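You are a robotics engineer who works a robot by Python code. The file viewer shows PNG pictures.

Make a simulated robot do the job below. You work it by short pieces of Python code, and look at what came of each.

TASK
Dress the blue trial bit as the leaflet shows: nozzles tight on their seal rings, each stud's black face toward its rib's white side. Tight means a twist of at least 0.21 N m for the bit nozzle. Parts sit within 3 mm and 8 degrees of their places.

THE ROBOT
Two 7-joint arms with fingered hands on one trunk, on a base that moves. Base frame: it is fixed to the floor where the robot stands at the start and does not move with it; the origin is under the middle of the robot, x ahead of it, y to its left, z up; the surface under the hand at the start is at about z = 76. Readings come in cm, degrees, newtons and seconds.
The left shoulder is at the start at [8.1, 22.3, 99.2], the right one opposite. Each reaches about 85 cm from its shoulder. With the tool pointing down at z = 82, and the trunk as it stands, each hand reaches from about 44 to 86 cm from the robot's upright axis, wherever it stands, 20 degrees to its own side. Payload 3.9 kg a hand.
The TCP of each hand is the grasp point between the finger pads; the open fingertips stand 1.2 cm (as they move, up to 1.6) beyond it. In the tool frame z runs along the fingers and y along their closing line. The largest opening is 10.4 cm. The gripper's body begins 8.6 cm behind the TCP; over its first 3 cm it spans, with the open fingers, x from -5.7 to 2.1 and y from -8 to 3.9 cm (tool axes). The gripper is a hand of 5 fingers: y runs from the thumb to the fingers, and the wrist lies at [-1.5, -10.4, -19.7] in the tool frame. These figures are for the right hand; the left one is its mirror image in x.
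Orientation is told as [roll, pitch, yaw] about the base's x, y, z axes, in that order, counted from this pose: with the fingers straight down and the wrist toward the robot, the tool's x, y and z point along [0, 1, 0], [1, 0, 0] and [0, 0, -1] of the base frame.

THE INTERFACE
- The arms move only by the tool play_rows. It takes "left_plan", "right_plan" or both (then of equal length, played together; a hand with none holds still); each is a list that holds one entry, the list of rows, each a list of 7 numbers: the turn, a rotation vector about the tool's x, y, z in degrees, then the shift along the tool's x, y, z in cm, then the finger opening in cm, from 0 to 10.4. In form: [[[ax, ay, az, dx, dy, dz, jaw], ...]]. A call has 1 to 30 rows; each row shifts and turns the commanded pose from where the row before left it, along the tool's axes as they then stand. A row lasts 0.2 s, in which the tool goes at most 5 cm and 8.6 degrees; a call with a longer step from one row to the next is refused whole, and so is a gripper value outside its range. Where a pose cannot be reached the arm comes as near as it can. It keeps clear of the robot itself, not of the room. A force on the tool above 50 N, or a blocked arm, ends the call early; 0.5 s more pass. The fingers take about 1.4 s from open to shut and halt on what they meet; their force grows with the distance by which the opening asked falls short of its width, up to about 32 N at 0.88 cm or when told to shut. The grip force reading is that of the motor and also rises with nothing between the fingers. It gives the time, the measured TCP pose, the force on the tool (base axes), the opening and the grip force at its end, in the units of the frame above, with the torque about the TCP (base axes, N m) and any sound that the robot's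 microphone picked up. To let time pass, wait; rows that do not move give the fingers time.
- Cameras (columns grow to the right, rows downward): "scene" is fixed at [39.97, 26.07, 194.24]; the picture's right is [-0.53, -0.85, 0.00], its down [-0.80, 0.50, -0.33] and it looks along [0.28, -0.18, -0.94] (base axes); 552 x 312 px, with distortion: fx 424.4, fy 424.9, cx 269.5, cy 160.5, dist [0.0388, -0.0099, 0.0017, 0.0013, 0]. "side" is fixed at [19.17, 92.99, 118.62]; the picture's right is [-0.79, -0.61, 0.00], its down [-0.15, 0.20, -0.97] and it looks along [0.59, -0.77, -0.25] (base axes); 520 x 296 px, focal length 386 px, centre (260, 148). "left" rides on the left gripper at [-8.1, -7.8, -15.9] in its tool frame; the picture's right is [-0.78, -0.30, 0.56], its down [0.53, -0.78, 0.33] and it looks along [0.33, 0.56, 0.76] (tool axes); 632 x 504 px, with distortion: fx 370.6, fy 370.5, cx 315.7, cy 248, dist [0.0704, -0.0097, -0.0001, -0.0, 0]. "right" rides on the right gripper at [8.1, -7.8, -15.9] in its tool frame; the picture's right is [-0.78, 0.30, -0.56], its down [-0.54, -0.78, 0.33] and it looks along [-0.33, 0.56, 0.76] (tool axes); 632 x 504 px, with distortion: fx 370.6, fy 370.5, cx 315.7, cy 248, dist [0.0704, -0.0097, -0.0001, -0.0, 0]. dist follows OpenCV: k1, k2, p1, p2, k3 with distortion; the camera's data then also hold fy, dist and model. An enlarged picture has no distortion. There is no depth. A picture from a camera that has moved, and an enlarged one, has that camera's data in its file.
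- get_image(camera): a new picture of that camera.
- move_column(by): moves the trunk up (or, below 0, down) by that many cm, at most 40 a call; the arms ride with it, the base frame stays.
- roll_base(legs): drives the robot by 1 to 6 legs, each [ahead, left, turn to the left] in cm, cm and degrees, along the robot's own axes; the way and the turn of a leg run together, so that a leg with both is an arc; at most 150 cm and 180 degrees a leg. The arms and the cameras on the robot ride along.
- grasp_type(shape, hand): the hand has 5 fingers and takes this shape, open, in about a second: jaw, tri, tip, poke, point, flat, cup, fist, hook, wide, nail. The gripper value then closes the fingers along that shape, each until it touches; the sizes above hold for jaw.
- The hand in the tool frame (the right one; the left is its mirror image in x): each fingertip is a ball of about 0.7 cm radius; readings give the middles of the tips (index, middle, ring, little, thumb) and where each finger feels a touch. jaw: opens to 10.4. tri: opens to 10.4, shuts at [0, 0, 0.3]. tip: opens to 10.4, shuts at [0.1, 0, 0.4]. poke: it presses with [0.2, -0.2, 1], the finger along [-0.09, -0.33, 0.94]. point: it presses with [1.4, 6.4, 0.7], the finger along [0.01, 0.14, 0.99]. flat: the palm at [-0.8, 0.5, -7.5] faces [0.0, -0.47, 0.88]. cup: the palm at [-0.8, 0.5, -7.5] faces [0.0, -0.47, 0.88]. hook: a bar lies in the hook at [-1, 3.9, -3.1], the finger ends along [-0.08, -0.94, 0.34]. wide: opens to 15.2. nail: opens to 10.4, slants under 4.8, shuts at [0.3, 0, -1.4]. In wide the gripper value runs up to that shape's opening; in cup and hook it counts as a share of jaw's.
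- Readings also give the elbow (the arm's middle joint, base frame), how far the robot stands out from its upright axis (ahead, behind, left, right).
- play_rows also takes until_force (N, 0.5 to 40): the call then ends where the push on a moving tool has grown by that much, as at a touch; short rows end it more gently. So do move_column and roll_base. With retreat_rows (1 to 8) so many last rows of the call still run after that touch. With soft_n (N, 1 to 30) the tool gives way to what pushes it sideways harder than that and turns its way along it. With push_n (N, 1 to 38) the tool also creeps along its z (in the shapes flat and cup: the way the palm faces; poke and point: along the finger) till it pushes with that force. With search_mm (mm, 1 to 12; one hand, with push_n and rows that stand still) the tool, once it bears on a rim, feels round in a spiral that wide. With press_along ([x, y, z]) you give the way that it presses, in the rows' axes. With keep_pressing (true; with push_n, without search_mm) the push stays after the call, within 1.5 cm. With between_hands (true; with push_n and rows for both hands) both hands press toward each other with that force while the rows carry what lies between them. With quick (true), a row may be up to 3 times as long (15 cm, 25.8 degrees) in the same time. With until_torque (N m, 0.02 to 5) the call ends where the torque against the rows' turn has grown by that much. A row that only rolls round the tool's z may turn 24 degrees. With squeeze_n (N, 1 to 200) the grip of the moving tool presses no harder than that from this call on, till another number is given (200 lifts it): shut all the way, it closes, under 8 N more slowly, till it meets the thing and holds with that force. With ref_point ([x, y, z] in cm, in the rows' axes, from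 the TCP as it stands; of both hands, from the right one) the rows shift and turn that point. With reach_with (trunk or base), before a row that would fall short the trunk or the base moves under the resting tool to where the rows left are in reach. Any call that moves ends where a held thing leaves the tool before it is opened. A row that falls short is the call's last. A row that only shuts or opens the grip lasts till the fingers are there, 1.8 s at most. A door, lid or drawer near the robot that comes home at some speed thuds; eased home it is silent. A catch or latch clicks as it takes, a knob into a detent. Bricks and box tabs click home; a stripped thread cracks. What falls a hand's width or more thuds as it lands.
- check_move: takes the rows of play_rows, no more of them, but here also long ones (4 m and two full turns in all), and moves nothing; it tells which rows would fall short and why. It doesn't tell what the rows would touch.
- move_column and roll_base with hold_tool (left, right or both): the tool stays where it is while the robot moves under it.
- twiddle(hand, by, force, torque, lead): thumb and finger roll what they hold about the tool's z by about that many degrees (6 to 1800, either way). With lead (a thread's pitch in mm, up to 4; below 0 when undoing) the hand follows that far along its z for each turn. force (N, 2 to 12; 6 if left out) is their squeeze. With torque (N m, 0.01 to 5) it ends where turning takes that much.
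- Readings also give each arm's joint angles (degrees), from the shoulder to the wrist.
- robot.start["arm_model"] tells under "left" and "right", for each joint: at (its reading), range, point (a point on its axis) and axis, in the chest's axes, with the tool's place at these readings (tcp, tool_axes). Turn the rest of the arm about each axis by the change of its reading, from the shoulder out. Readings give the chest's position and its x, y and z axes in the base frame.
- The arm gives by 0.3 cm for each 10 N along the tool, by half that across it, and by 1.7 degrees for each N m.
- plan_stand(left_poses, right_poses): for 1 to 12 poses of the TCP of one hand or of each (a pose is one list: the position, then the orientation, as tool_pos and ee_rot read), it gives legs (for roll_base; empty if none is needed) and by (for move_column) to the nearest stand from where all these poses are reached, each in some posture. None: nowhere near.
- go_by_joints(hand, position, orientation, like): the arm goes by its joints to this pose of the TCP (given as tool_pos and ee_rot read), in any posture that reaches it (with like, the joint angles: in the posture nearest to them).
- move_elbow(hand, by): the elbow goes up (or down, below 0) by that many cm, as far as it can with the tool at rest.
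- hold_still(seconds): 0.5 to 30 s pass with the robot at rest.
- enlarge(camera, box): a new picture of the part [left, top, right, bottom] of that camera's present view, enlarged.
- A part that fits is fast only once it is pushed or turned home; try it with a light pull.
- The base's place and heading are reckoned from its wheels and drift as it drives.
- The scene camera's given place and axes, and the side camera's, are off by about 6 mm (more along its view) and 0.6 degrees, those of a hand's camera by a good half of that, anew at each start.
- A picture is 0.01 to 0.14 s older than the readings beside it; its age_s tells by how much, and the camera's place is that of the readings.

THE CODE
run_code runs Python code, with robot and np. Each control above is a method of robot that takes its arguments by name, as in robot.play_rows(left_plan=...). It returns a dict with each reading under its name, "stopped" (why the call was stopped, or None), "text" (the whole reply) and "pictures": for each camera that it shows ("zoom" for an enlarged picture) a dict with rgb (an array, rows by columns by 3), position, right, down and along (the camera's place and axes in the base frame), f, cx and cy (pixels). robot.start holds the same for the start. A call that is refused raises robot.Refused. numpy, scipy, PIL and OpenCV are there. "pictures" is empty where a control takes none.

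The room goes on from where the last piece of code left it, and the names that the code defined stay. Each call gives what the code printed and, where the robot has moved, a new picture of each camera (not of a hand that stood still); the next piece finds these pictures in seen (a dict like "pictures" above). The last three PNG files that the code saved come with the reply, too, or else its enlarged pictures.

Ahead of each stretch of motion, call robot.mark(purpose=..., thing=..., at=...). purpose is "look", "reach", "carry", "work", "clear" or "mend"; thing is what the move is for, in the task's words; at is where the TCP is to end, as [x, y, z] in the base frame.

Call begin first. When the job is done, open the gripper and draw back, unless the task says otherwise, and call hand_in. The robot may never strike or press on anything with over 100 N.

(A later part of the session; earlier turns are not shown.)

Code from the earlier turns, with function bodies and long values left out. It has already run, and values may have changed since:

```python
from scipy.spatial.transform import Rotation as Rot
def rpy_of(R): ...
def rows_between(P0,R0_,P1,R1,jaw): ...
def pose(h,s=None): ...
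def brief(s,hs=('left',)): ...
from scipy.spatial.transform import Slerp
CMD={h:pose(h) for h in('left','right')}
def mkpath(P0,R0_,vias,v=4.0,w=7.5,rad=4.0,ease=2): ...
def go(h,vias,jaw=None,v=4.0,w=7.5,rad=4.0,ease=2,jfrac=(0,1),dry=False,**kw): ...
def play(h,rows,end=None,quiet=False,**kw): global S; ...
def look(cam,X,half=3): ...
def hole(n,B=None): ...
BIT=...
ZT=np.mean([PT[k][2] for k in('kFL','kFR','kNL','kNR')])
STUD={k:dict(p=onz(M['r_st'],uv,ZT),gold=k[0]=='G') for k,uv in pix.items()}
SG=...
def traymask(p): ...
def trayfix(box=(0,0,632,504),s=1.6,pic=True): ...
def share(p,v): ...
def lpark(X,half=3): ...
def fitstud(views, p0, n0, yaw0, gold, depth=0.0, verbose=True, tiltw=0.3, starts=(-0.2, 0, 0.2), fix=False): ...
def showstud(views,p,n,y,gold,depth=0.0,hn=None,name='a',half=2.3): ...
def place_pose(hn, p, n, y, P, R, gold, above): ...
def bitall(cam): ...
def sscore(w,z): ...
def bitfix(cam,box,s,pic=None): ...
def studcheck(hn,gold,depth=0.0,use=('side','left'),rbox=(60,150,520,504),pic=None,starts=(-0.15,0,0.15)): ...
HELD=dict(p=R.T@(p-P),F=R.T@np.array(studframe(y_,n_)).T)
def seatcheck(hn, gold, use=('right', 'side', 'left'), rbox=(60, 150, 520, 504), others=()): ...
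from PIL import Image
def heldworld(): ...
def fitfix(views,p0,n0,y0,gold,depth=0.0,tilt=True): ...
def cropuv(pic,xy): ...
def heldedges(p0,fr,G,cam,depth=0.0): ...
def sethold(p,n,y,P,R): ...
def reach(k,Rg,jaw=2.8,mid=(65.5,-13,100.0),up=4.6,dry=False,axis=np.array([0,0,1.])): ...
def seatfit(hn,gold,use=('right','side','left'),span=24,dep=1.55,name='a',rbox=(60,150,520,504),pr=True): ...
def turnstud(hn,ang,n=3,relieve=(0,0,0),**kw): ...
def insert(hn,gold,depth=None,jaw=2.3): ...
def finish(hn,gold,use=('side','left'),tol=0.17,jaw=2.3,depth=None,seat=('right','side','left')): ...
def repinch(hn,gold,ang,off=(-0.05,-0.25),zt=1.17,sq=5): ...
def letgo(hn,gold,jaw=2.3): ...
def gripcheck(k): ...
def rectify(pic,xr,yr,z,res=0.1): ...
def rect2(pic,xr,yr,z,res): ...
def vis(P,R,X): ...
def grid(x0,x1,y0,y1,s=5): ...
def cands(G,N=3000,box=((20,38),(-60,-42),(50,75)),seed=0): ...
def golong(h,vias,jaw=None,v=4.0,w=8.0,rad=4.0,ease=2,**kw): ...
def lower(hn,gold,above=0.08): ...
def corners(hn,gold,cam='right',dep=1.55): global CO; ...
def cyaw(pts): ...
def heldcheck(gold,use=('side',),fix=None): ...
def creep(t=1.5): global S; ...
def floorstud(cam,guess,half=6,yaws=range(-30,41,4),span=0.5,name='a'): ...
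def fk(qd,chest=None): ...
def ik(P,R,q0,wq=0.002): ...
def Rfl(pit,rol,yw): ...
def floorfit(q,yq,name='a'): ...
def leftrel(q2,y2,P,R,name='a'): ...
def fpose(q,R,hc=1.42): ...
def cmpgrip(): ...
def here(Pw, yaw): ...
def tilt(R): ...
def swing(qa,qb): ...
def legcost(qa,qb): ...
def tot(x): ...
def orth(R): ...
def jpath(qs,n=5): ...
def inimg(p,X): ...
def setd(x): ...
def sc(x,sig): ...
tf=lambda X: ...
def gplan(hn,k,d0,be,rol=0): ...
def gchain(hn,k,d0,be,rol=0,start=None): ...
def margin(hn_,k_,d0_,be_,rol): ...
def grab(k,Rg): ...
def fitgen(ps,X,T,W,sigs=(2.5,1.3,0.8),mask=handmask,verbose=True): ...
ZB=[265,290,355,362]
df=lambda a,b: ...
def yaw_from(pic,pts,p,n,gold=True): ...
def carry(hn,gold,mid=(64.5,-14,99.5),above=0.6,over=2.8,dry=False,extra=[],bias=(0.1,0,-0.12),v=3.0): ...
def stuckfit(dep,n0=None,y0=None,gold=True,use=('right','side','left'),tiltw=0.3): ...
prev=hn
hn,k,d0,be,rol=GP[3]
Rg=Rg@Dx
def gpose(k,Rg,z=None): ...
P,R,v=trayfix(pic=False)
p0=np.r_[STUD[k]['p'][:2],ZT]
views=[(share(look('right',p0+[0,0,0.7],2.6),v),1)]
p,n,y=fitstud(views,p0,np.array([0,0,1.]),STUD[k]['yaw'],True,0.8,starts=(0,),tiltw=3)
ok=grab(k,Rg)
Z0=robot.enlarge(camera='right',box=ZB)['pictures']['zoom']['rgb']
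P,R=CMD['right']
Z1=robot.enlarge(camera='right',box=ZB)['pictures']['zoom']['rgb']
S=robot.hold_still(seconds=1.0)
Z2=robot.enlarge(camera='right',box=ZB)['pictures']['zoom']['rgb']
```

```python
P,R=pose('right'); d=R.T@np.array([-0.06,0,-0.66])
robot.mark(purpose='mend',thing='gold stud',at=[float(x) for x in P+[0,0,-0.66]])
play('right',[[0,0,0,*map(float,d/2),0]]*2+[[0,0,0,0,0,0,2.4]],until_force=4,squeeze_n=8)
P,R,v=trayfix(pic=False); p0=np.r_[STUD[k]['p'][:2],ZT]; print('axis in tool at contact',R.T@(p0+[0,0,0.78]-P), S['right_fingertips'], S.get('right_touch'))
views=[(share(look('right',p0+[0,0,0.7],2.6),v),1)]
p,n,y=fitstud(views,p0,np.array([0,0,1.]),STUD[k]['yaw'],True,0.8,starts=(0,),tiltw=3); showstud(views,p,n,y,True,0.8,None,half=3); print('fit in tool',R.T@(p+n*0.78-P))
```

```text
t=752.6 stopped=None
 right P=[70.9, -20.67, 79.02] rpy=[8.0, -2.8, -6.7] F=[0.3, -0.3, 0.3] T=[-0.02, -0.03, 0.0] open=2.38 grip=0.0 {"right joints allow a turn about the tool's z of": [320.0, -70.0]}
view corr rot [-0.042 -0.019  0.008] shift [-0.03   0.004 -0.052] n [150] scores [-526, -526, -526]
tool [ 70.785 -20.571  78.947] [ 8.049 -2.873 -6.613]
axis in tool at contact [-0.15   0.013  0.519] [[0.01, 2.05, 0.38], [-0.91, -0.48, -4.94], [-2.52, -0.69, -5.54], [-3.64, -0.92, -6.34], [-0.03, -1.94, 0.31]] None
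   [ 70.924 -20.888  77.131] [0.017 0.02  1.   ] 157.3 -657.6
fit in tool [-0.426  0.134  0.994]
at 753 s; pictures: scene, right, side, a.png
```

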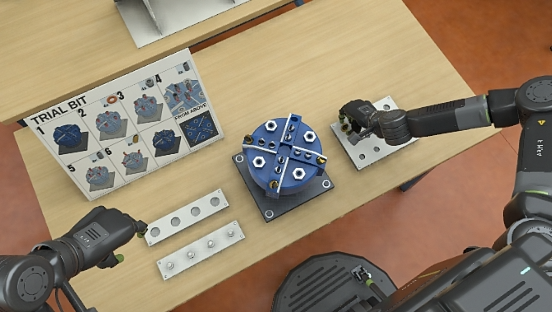

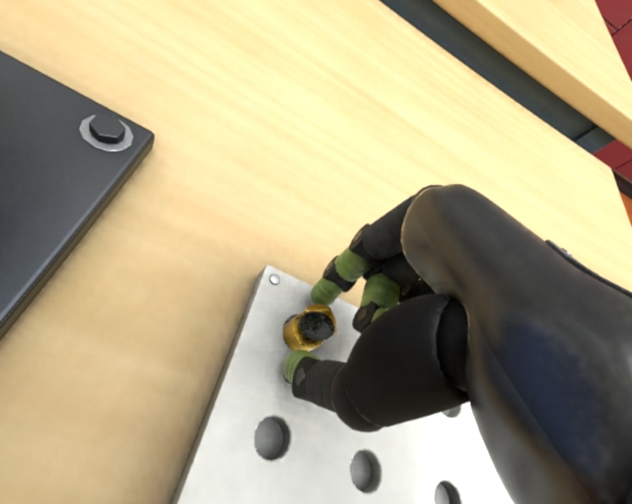

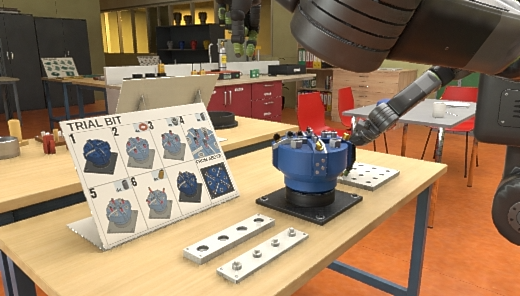

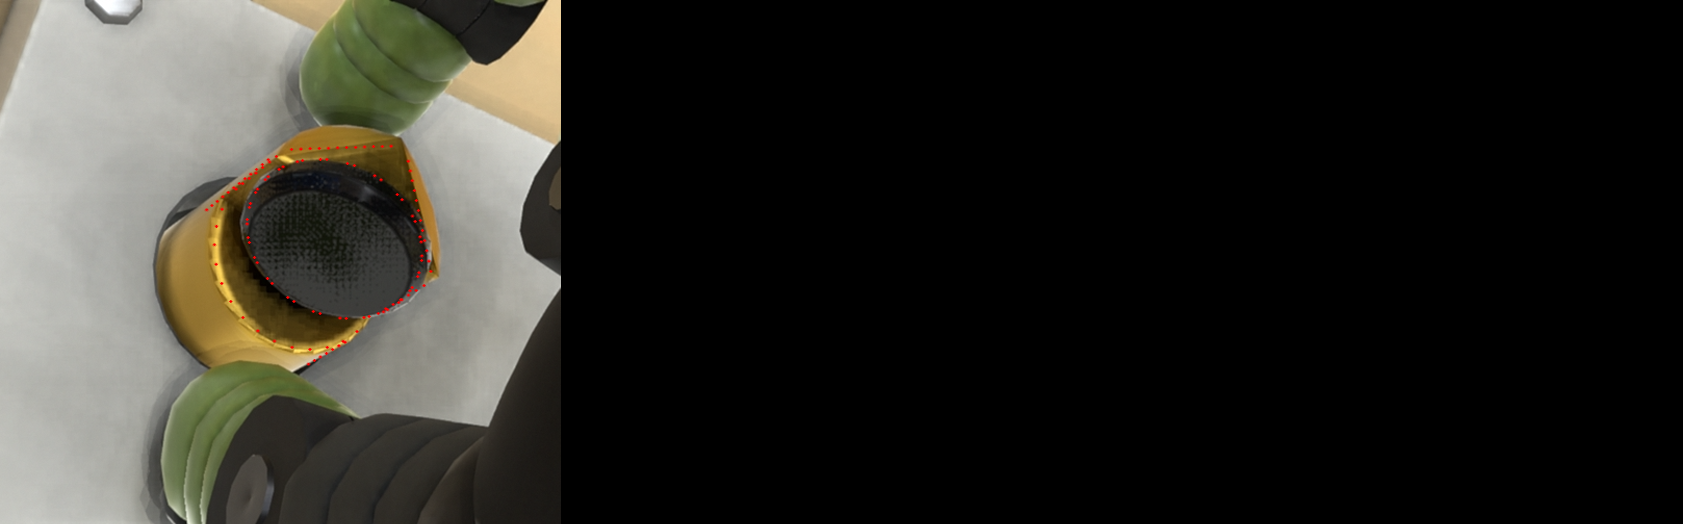

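```python
play('right',[[0,0,0,0.0,-0.13,0.09,2.4]]+[[0]*7]*3,squeeze_n=8)
print(S['right_fingertips'],S.get('right_touch')); gripcheck(k)
Z0=robot.enlarge(camera='right',box=ZB)['pictures']['zoom']['rgb']
```

```text
t=754.4 stopped=None
 right P=[70.71, -20.6, 78.96] rpy=[8.0, -2.8, -6.7] F=[-0.3, -0.5, 0.1] T=[0.02, -0.02, 0.01] open=1.52 grip=8.2 {"right joints allow a turn about the tool's z of": [320.0, -70.0]}
[[0.07, 1.51, 0.44], [-0.75, -0.43, -5.48], [-2.51, -0.69, -6.24], [-3.57, -0.63, -6.84], [-0.05, -1.35, 0.27]] [[0.13, 0.97, 0.4], None, None, None, [-0.03, -0.84, 0.3]]
view corr rot [-0.041  0.043  0.06 ] shift [-0.049  0.062  0.018] n [152] scores [-517, -517, -518]
tool [ 70.62  -20.517  78.834] [ 8.128 -2.843 -6.543]
in tool [-0.28   0.15   1.182] tips [0.07, 1.51, 0.44] [-0.05, -1.35, 0.27]
at 754 s; pictures: scene, right, side, a.png
```

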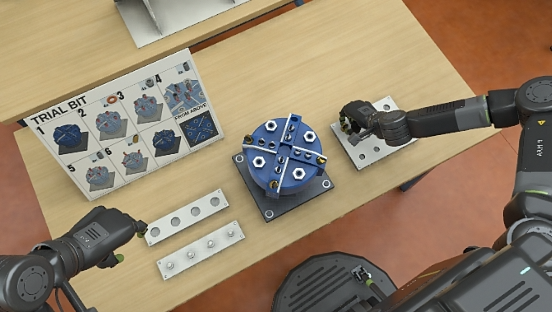

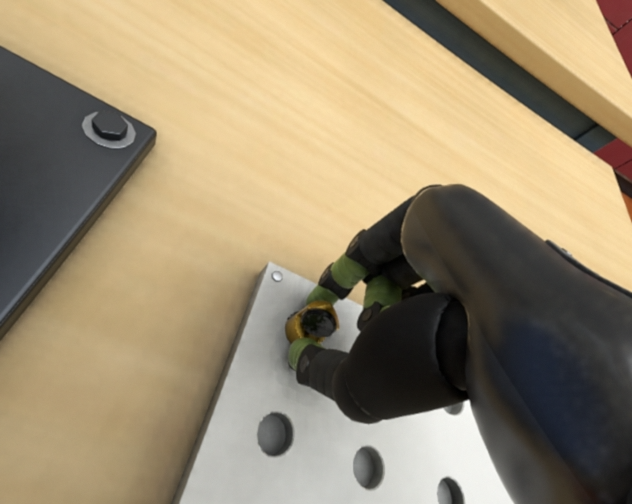

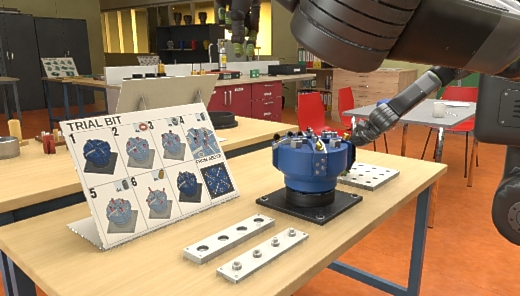

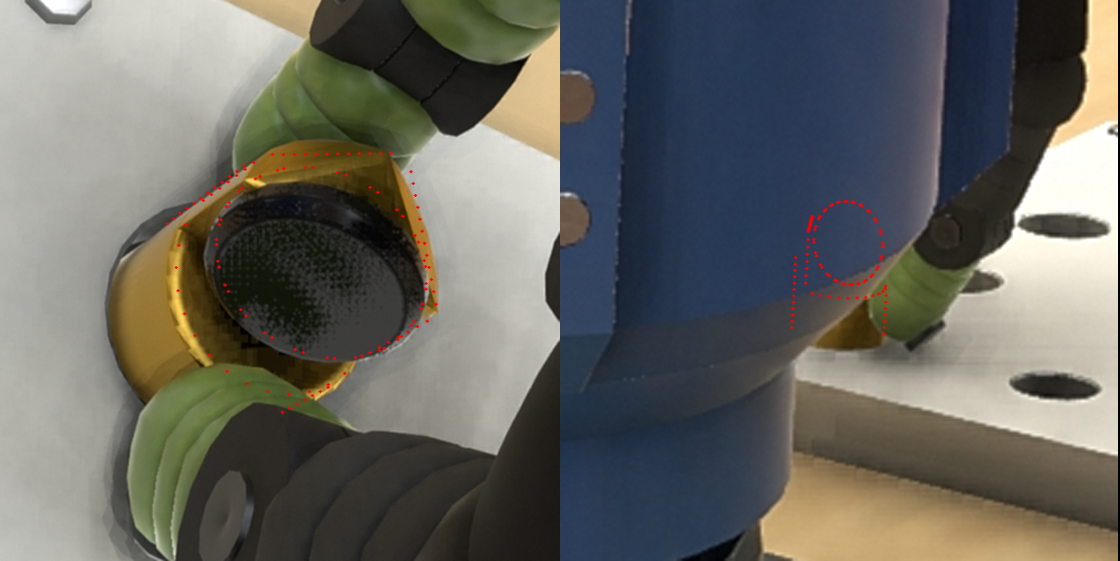

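```python
P,R=CMD['right']
robot.mark(purpose='carry',thing='gold stud',at=[float(x) for x in hole(hn)[0]+hole(hn)[1]*1.1])
go('right',[(P+[0,0,1.0],R)],v=0.4,ease=0)
print(S['right_fingertips'],S.get('right_touch'))
Z1=robot.enlarge(camera='right',box=ZB)['pictures']['zoom']['rgb']
S=robot.hold_still(seconds=1.5); brief(S,('right',)); print(S['right_fingertips'],S.get('right_touch'))
Z2=robot.enlarge(camera='right',box=ZB)['pictures']['zoom']['rgb']
Image.fromarray(np.vstack([np.hstack([Z0,Z2]),np.hstack([df(Z0,Z1),df(Z1,Z2)])])).save('b.png')
```

```text
t=755.5 stopped=None
 right P=[70.65, -20.67, 80.0] rpy=[7.9, -2.8, -6.7] F=[0.1, -0.3, -1.4] T=[0.01, 0.02, 0.0] open=1.37 grip=8.5 {"right joints allow a turn about the tool's z of": [310.0, -60.0]}
  err [ 0.03  -0.153  0.166] [-0.221  0.069 -0.168]
[[0.06, 1.42, 0.41], [-0.79, -0.34, -5.73], [-2.38, -0.57, -6.55], [-3.61, -0.46, -7.1], [-0.05, -1.35, 0.27]] [[0.04, 0.95, 0.42], None, None, None, [0.08, -0.86, 0.25]]
t=757.0 stopped=None
 right P=[70.66, -20.66, 80.0] rpy=[8.0, -2.8, -6.7] F=[-0.3, -0.3, -1.4] T=[-0.03, -0.01, 0.0] open=1.37 grip=8.2 
[[0.06, 1.42, 0.41], [-0.79, -0.34, -5.73], [-2.38, -0.57, -6.55], [-3.61, -0.46, -7.1], [-0.05, -1.35, 0.27]] [[0.12, 1.02, 0.37], None, None, None, [0.04, -0.84, 0.29]]
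at 757 s; pictures: scene, right, side, b.png
```

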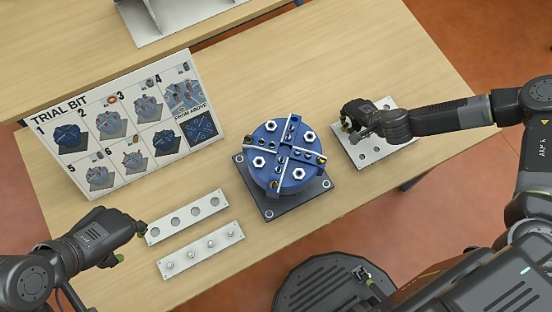

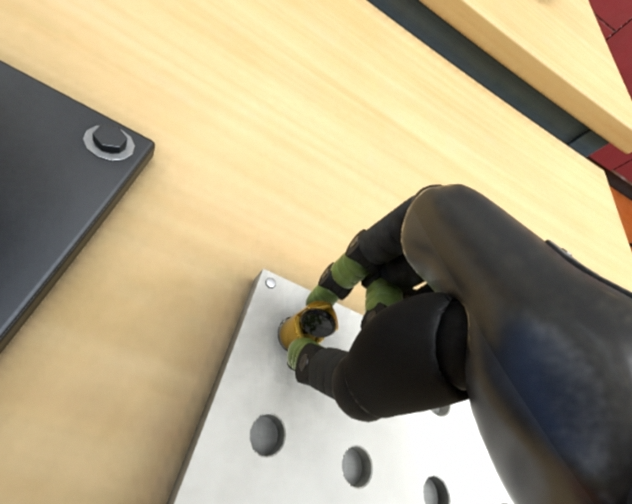

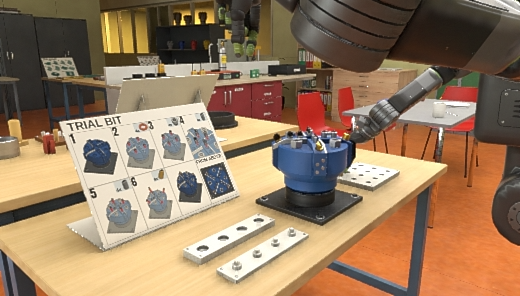

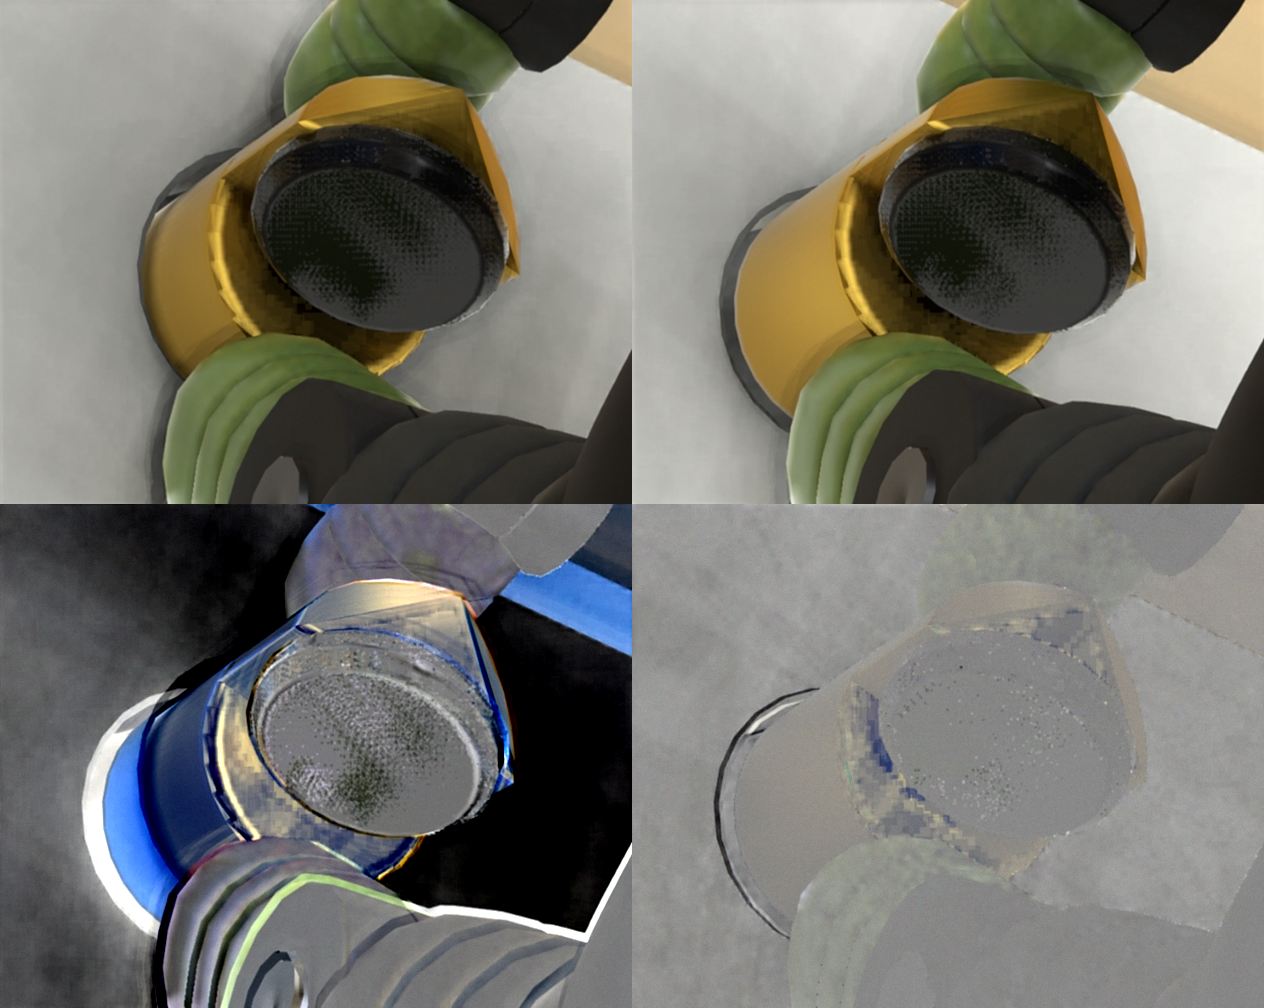

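```python
P,R,v=trayfix(pic=False)
HELD['p']=np.array([-0.26,0.12,1.17])
p,n,y,P,R=heldworld(); Pp,Rp=place_pose(hn,p,n,y,P,R,True,0.75); print(p,n,y,Pp,rpy_of(Rp),hole(hn)[:2])
carry(hn,True,mid=(74.0,-16.5,98.5),over=4.0,above=0.75,dry=True)
```

```text
view corr rot [-0.051  0.004  0.07 ] shift [-0.016  0.097 -0.016] n [164] scores [-556, -557, -558]
tool [ 70.604 -20.52   79.836] [ 8.024 -2.86  -6.603]
[ 70.772 -20.634  78.648] [-0.     0.002  1.   ] 156.74006476603623 [76.034 -5.494 96.727] [ -15.252    4.19  -121.704] (array([75.108, -4.76 , 94.249]), array([ 0.276, -0.307,  0.911]))
27 rows; every row is in reach
at 757 s; pictures: scene, side, 3153_zoom.png, 3154_zoom.png, 3155_zoom.png
```

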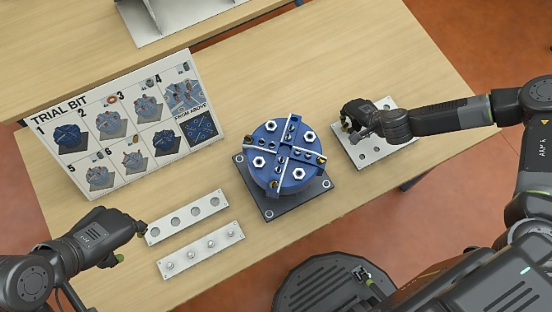

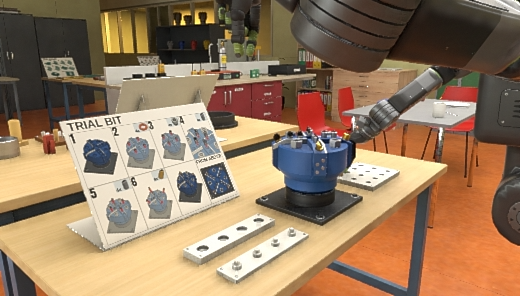

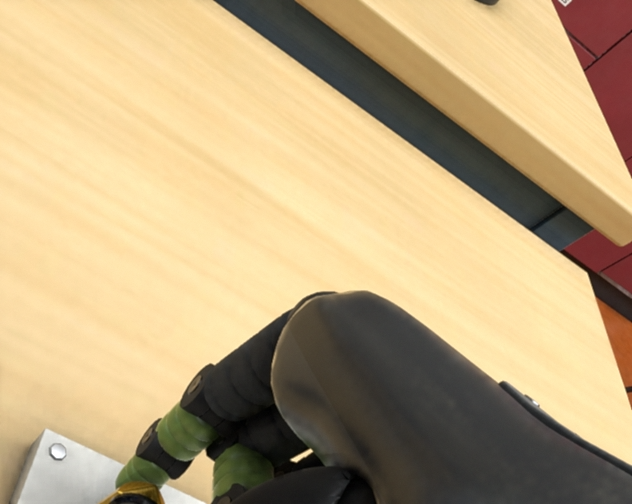

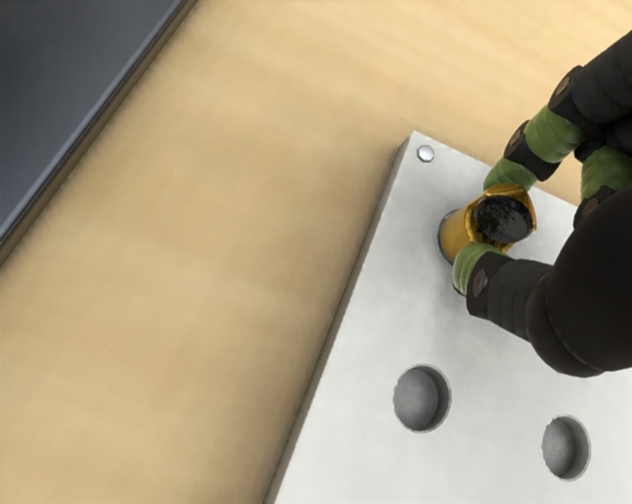

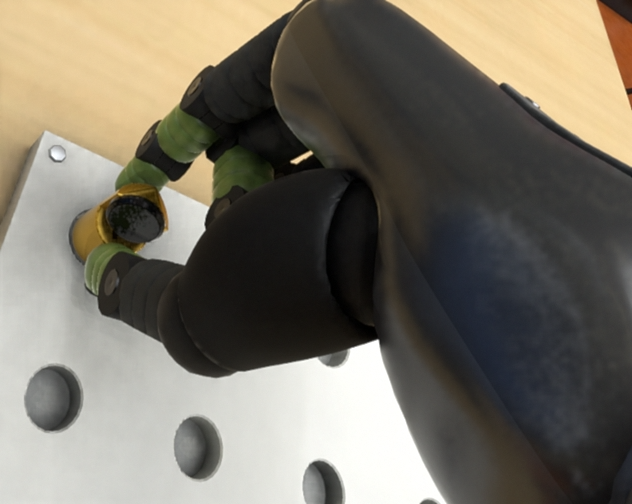

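```python
p,n,y,P,R=heldworld(); c_,ax,*_=hole(hn); Rm=Slerp([0,1],Rot.from_matrix([R,Rp]))(0.55).as_matrix()
Pn,Rn=mkpath(P,R,[(P+[0,0,5],R),((74.0,-16.5,98.5),Rm),(Pp+ax*4,Rp),(Pp,Rp)],3.0,6,2.0,4)
def dbit(q):
    r=np.linalg.norm(q[:2]-BIT['c'])-11; z=q[2]-97.2
    return np.hypot(max(r,0),max(z,0))
mins=[min(dbit(a+b@np.array(t)) for a,b in zip(Pn,Rn)) for t in ([8.1,-7.8,-15.9],[2.1,-8,-8.6],[-5.7,3.9,-8.6],[-5.7,-8,-8.6],[2.1,3.9,-8.6])]
print(np.round(mins,1))
if min(mins)>3:
    carry(hn,True,mid=(74.0,-16.5,98.5),over=4.0,above=0.75)
    if not S['stopped']:
        print(S.get('right_touch'))
        p,n,y,P,R=studcheck(hn,True,starts=(-0.1,0.1),pic='c')
```

```text
[6.  5.4 9.  9.9 8.5]
t=763.5 stopped=None
 right P=[75.93, -5.67, 96.97] rpy=[-15.0, 3.9, -121.7] F=[0.2, -0.3, -1.4] T=[-0.02, -0.01, 0.02] open=1.29 grip=8.0 {"right joints allow a turn about the tool's z of": [0.0, -160.0]}
  err [-0.104 -0.176  0.243] [-0.379 -0.061 -0.013]
[[0.05, 0.97, 0.38], None, None, None, [0.11, -0.78, 0.38]]
view corr rot [-0.033  0.063  0.123] shift [ 0.075  0.03  -0.01 ] n [259] scores [-866, -872, -862]
view corr rot [-0.155  0.007 -0.044] shift [-0.138  0.127  0.001] n [455] scores [-1708, -1689, -1688]
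   [75.514 -5.39  95.551] [ 0.27  -0.297  0.916] 47.3 -1931.9
   [75.516 -5.391 95.552] [ 0.27  -0.296  0.916] 47.2 -1934.5
tool [75.944 -5.645 96.676] [ -14.758    3.772 -121.588] | tip lateral [ 0.    -0.181 -0.061] height 0.69 tilt [-0.69  -0.414  0.07 ] yaw err 5.2 | in tool [-0.196  0.083  1.211] [ 0.137  0.05  -0.989]
at 764 s; pictures: scene, right, side, c.png, a.png
```

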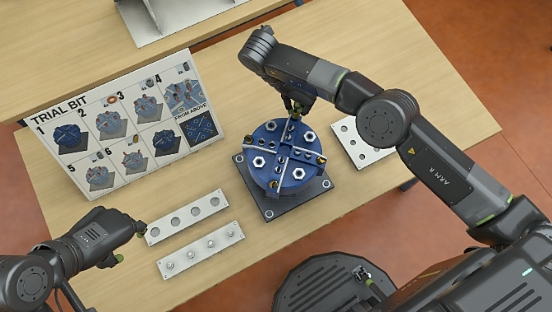

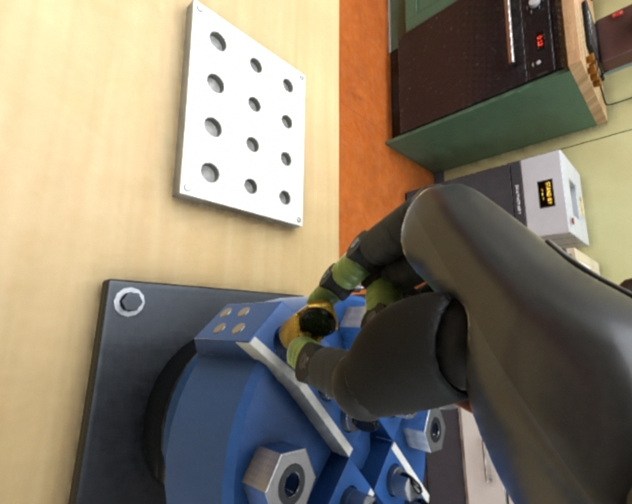

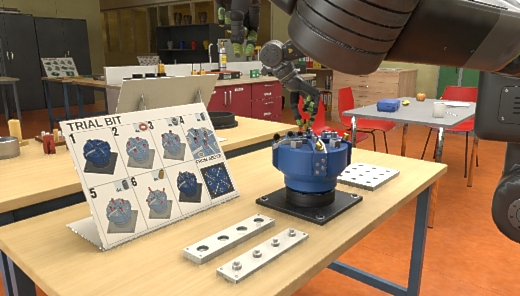

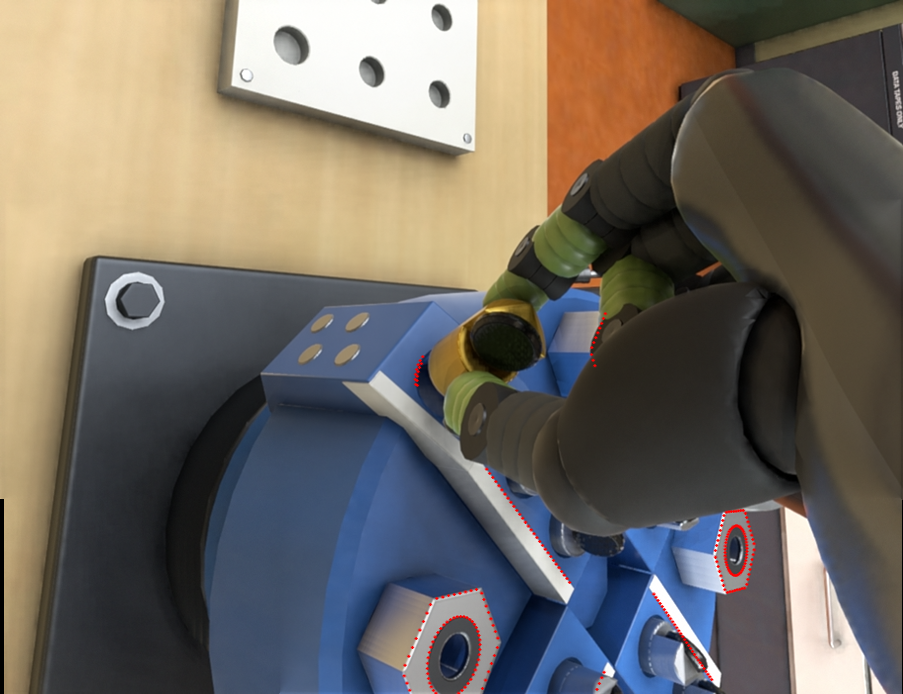

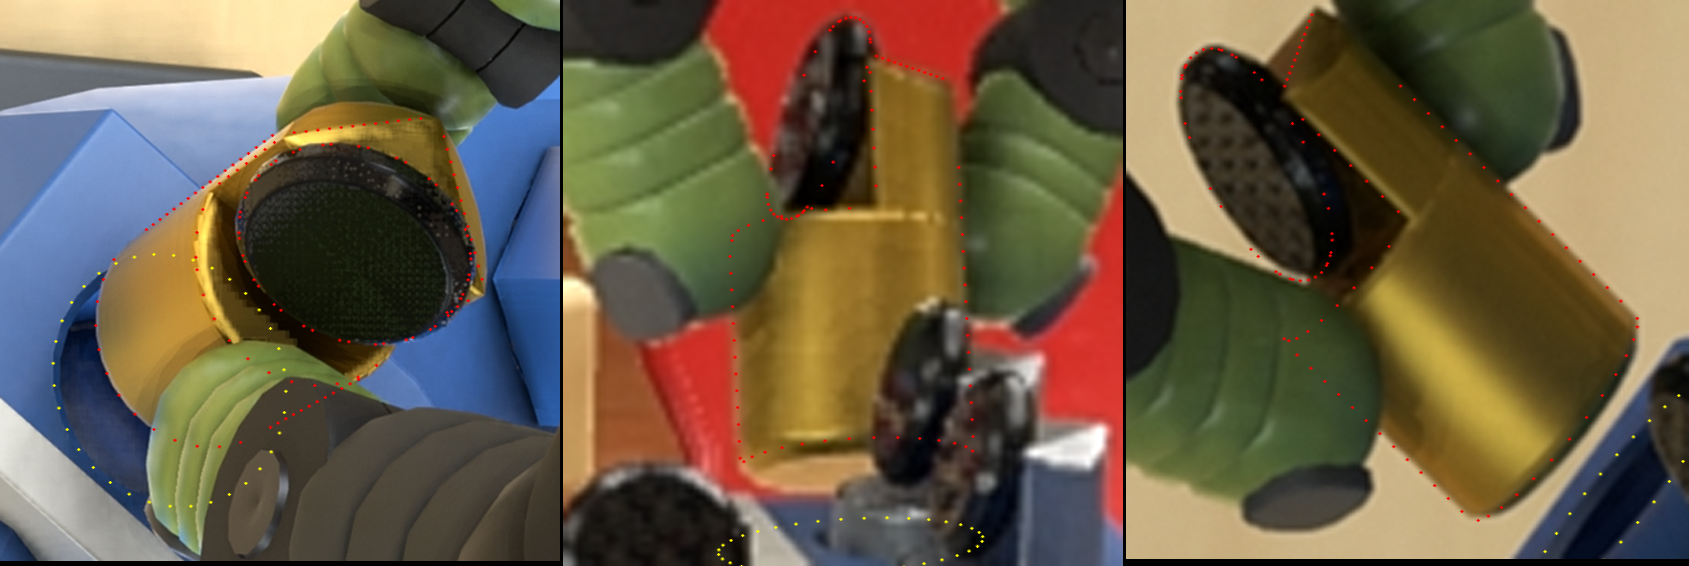

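```python
sethold(p,n,y,P,R)
Pp,Rp=place_pose(hn,p,n,y,P,R,True,0.08); print(Pp,rpy_of(Rp),S['right_joint angles'],[j['range'] for j in robot.start['arm_model']['right']['joints']] if 'joints' in robot.start['arm_model']['right'] else robot.start['arm_model']['right'].keys())
go('right',[(Pp,Rp),(Pp-ax*0.9,Rp)],v=0.4,rad=0.1,ease=0,dry=True)
```

```text
[75.796 -5.307 96.163] [ -15.998    2.039 -126.516] [98.0, -7.9, -141.1, 24.8, -46.8, 111.9, -39.7] dict_keys(['at', 'range', 'point', 'axis', 'slides', 'tcp', 'tool_axes'])
4 rows; right hand would fall short: row 2 (row 2: joint 3, 6 at its end (1 is at the shoulder); short by 0.4 cm and 2.0 degrees; the last pose is in reach with the trunk moved by -5.0 cm; with reach_with the robot looks for a place from which the rows are in reach)
at 764 s; pictures: scene, side
```

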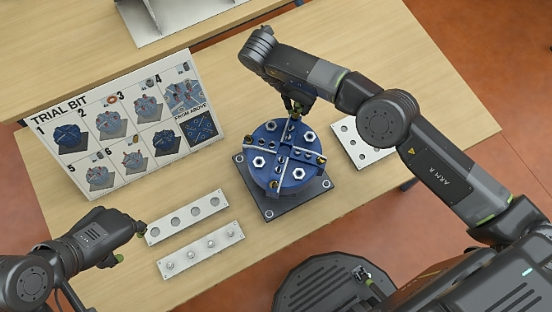

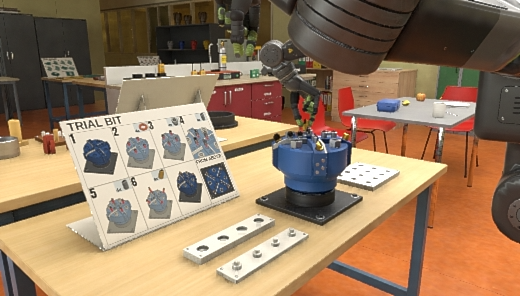

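```python
p,n,y,P,R=heldworld()
for res in (1,2,3,4,5):
    D=Rot.from_rotvec(ax*np.radians(res)).as_matrix(); P2=c_+D@(Pp-c_); R2=D@Rp
    print(res,end=' '); go('right',[(P2,R2),(P2-ax*0.9,R2)],v=0.4,rad=0.1,ease=0,dry=True)
print(robot.start['arm_model']['right']['range'])
```

```text
1 4 rows; right hand would fall short: row 2 (row 2: joint 3, 6 at its end (1 is at the shoulder); short by 0.3 cm and 1.0 degrees; the last pose is in reach with the trunk moved by -5.0 cm; with reach_with the robot looks for a place from which the rows are in reach)
2 4 rows; every row is in reach
3 4 rows; every row is in reach
4 4 rows; every row is in reach
5 4 rows; every row is in reach
[[-66.0, 170.0], [-23.0, 147.0], [-147.0, 147.0], [2.0, 144.0], [-164.0, 164.0], [-115.0, 115.0], [-172.0, 172.0]]
at 764 s; pictures: scene, side
```

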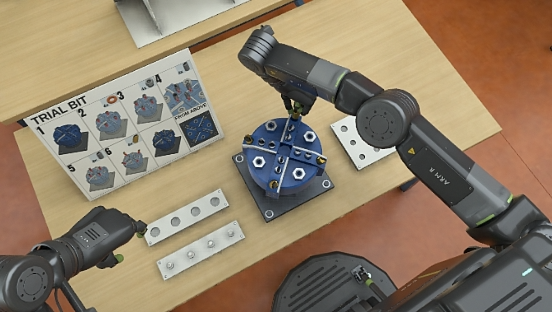

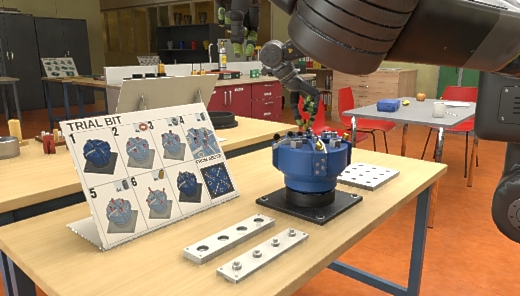

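```python
robot.mark(purpose='carry',thing='gold stud',at=[float(x) for x in Pp-ax*0.85])
S=robot.move_column(by=-5,hold_tool='both'); brief(S,('right',)); print(S['right_joint angles'],S['left_tool_pos'],S['left_elbow'],S['chest position'],S.get('right_touch'))
if not S['stopped']:
    p,n,y,P,R=studcheck(hn,True,starts=(-0.1,0.1)); sethold(p,n,y,P,R)
    Pp,Rp=place_pose(hn,p,n,y,P,R,True,0.08); go('right',[(Pp,Rp),(Pp-ax*0.9,Rp)],v=0.4,rad=0.1,ease=0,dry=True)
```

```text
t=765.0 stopped=None
 right P=[75.9, -5.66, 97.02] rpy=[-15.3, 3.9, -121.7] F=[-0.6, -0.3, -0.8] T=[-0.05, -0.01, 0.02] open=1.38 grip=7.5 
[107.8, -5.1, -139.6, 33.5, -44.5, 113.5, -36.9] [60.82, 40.26, 118.11] [35.9, 57.02, 118.58] [20.55, 4.46, 115.3] [[0.01, 1.01, 0.43], None, None, None, [-0.04, -0.75, 0.33]]
view corr rot [ 0.07  -0.041  0.029] shift [ 0.084 -0.003 -0.107] n [270] scores [-914, -913, -912]
view corr rot [-0.151  0.027  0.017] shift [-0.169  0.113  0.034] n [469] scores [-1723, -1732, -1694]
   [75.474 -5.348 95.692] [ 0.272 -0.309  0.911] 50.7 -1937.1
   [75.473 -5.351 95.693] [ 0.275 -0.309  0.91 ] 51.0 -1929.7
tool [75.929 -5.654 96.755] [ -15.213    3.961 -121.681] | tip lateral [-0.072 -0.096 -0.011] height 0.79 tilt [ 0.104 -0.203 -0.1  ] yaw err 8.9 | in tool [-0.25   0.052  1.168] [ 0.14   0.057 -0.989]
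5 rows; right hand would fall short: row 2 (row 2: joint 3, 6 at its end (1 is at the shoulder); short by 0.3 cm and 4.0 degrees; no clear posture reaches the last pose from here; it does with the base 10.0 cm ahead and 0.0 to the left; it does with the tool turned by [1.0, -15.0, -3.0] degrees about the base axes; with reach_with the robot looks for a place from which the rows are in reach)
at 765 s; pictures: scene, side, a.png
```

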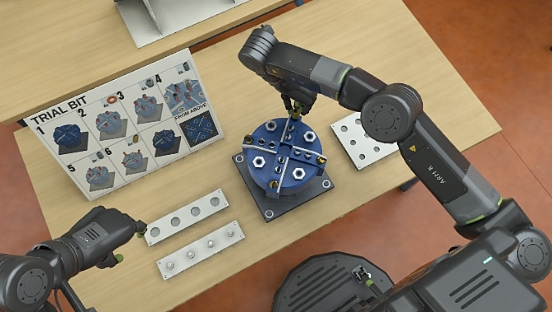

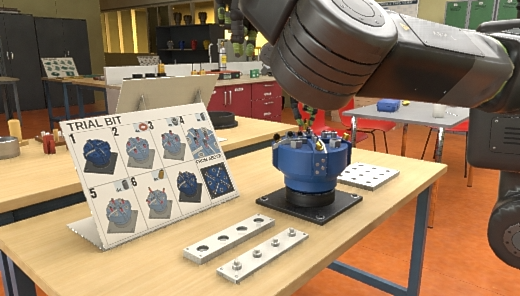

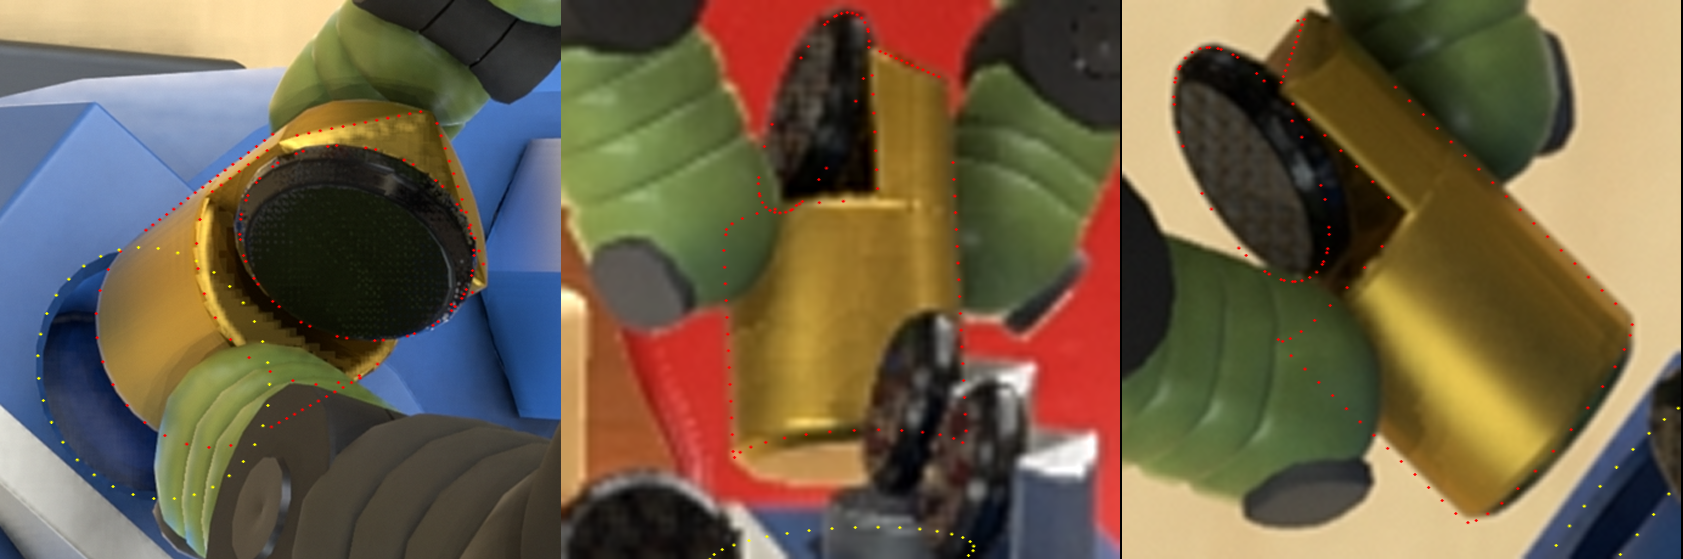

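```python
p,n,y,P,R=heldworld(); c_,ax,*_=hole(hn); tip=p+n*SG[True]['lo']-c_; lat=tip-ax*(tip@ax); dz=tip@ax+0.8
rows=[[0,0,0,*map(float,R.T@(-lat-ax*0.25)),0]]+[[0,0,0,*map(float,R.T@(-ax*(dz-0.25)/4)),0]]*4
r=robot.check_move(right_plan=[rows])['text'].split('\n')[0]; print(r)
if 'every row' in r:
    robot.mark(purpose='carry',thing='gold stud',at=[float(x) for x in P-lat-ax*dz])
    play('right',rows+[[0]*7]*2,(P-lat-ax*dz,R),until_force=5); print(S['right_joint angles'],S.get('right_touch'))
    p,n,y,ye=stuckfit(0.75,ax,y+2,tiltw=1)
```

```text
every row is in reach
t=766.8 stopped=None
 right P=[75.58, -5.04, 95.55] rpy=[-15.4, 3.9, -121.7] F=[0.0, -1.0, -0.8] T=[-0.03, 0.04, 0.02] open=1.36 grip=8.4 {"right joints allow a turn about the tool's z of": [0.0, -160.0]}
  err [0.019 0.028 0.237] [ 0.047  0.191 -0.007]
[106.1, -3.9, -132.2, 34.8, -50.8, 114.0, -33.7] [[0.03, 0.98, 0.39], None, None, None, [0.02, -0.84, 0.34]]
view corr rot [-0.026  0.045  0.135] shift [ 0.186 -0.016  0.171] n [237] scores [-743, -743, -741]
view corr rot [-0.133  0.07  -0.055] shift [-0.094  0.08  -0.013] n [450] scores [-1663, -1663, -1651]
   [75.029 -4.752 94.212] [ 0.36  -0.292  0.886] 50.4 -1528.5
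   [75.035 -4.758 94.21 ] [ 0.359 -0.289  0.887] 50.2 -1512.0
FR3 depth 0.86 lateral [-0.132 -0.021  0.033] tilt [-0.363  4.764  1.718] yaw err 7.7
at 767 s; pictures: scene, right, side, a.png
```

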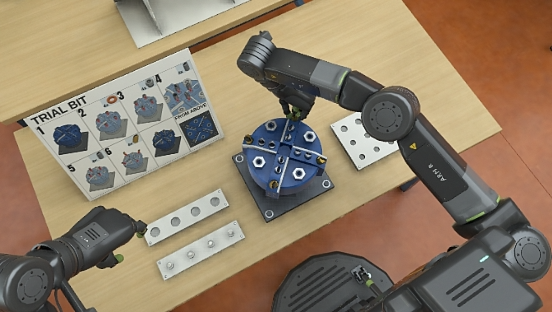

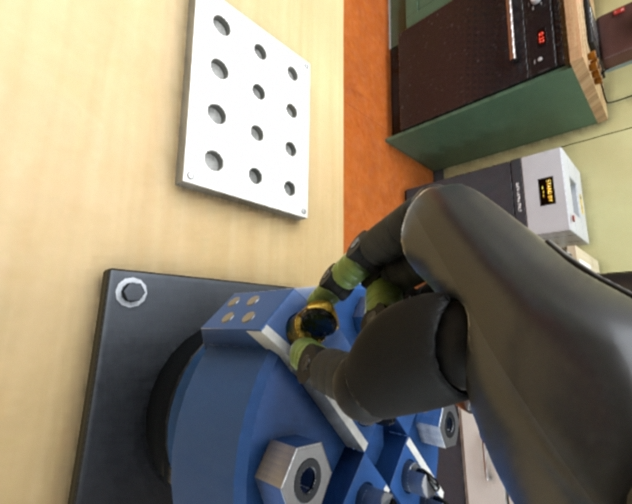

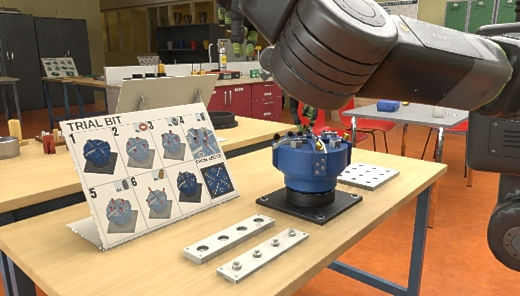

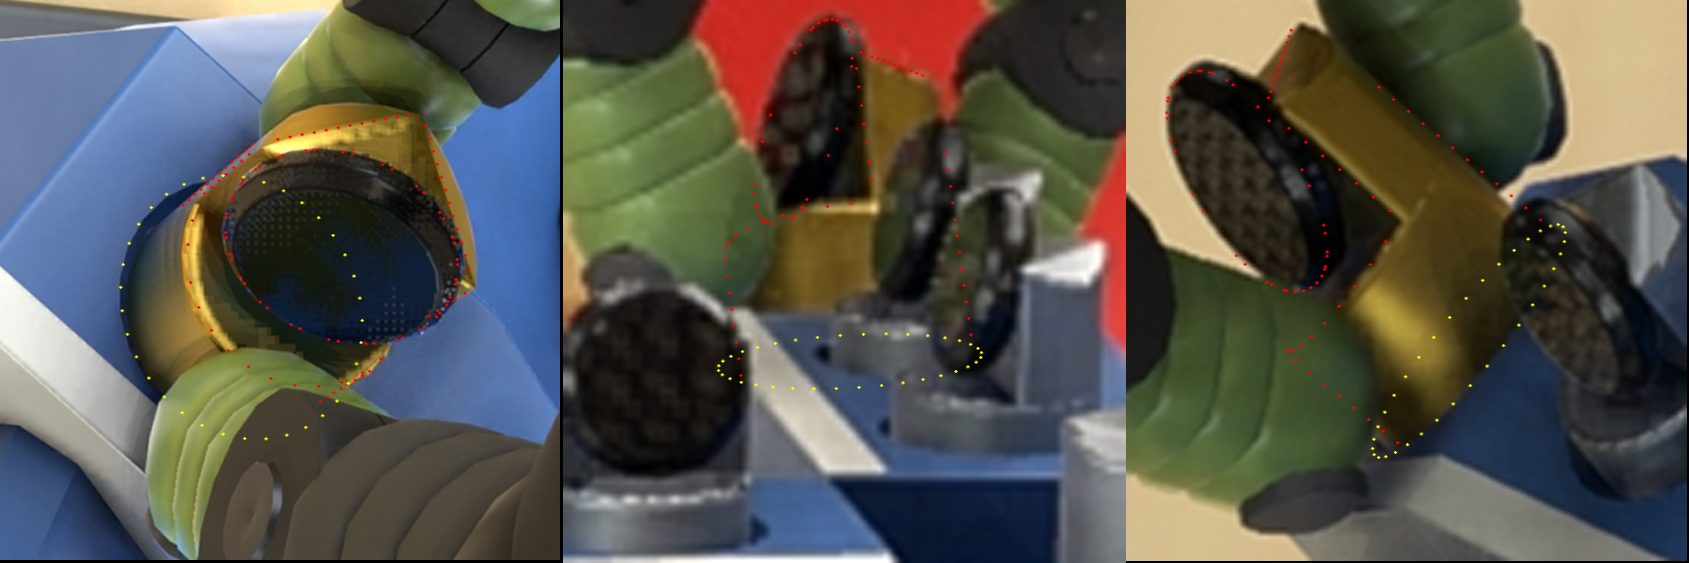

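```python
P,R=pose('right'); Pm,Rm_=CMD['right']; cc=c_+(P-Pm)      # hole's mouth in the readings' frame
A=P+R@np.array([0,0.05,0.35])
def tpose(ang,lean):
    D=Rot.from_rotvec(ax*np.radians(ang)).as_matrix(); L=Rot.from_rotvec(R[:,1]*np.radians(lean)).as_matrix()
    P1=A+L@(P-A); return cc+D@(P1-cc),D@L@R
for lean in (0,4,8,-4):
    for ang in (-4,-6,-8,-10):
        P2,R2=tpose(ang,lean); q,e1,e2=ik(P2-P+fk(S['right_joint angles'])[0],R2@R.T@fk(S['right_joint angles'])[1],S['right_joint angles'])
        rows=[[float(x) for x in rows_between(P,R,P2,R2,0)]]
        print(lean,ang,rpy_of(R2),q.round(0),round(e1,2),round(e2,1),robot.check_move(right_plan=[rows])['text'].split('\n')[0][:110])
```

```text
0 -4 [ -15.815    2.301 -125.365] [ 106.   -8. -146.   29.  -38.  115.  -36.] 0.0 0.0 every row is in reach
0 -6 [ -15.984    1.492 -127.192] [ 106.   -8. -147.   29.  -36.  115.  -34.] 0.12 0.7 every row is in reach
0 -8 [ -16.128    0.678 -129.017] [ 106.   -8. -147.   29.  -35.  115.  -32.] 0.24 1.4 right hand would fall short: row 1 (row 1: joint 3, 6 at its end (1 is at the shoulder); short by 0.1 cm and 3
0 -10 [ -16.245   -0.139 -130.839] [ 106.   -8. -147.   30.  -35.  115.  -30.] 0.36 2.2 right hand would fall short: row 1 (row 1: joint 3, 6 at its end (1 is at the shoulder); short by 0.1 cm and 5
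4 -4 [ -11.815    2.301 -125.365] [ 107.   -4. -133.   36.  -50.  114.  -28.] 0.0 0.0 every row is in reach
4 -6 [ -11.984    1.492 -127.192] [ 106.   -6. -135.   33.  -48.  115.  -28.] 0.0 0.0 every row is in reach
4 -8 [ -12.128    0.678 -129.017] [ 106.   -9. -145.   30.  -39.  115.  -30.] 0.0 0.0 every row is in reach
4 -10 [ -12.245   -0.139 -130.839] [ 106.   -9. -147.   30.  -37.  115.  -28.] 0.11 0.7 every row is in reach
8 -4 [  -7.815    2.301 -125.365] [ 109.   -4. -133.   41.  -51.  110.  -23.] 0.0 0.0 every row is in reach
8 -6 [  -7.984    1.492 -127.192] [ 108.   -4. -134.   39.  -51.  112.  -23.] 0.0 0.0 every row is in reach
8 -8 [  -8.128    0.678 -129.017] [ 107.   -5. -134.   36.  -50.  114.  -22.] 0.0 0.0 every row is in reach
8 -10 [  -8.245   -0.139 -130.839] [ 106.   -7. -137.   33.  -47.  115.  -23.] 0.0 0.0 every row is in reach
-4 -4 [ -19.815    2.301 -125.365] [ 106.   -7. -147.   29.  -35.  115.  -38.] 0.28 1.7 every row is in reach
-4 -6 [ -19.984    1.492 -127.192] [ 106.   -7. -147.   29.  -34.  115.  -36.] 0.4 2.4 right hand would fall short: row 1 (row 1: joint 3, 6 at its end (1 is at the shoulder); short by 0.1 cm and 4
-4 -8 [ -20.128    0.678 -129.017] [ 106.   -7. -147.   29.  -33.  115.  -34.] 0.51 3.0 right hand would fall short: row 1 (row 1: joint 3, 6 at its end (1 is at the shoulder); short by 0.2 cm and 5
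-4 -10 [ -20.245   -0.139 -130.839] [ 106.   -6. -147.   30.  -33.  115.  -33.] 0.62 3.7 right hand would fall short: row 1 (row 1: joint 3, 6 at its end (1 is at the shoulder); short by 0.2 cm and 7
at 767 s; pictures: scene, side
```

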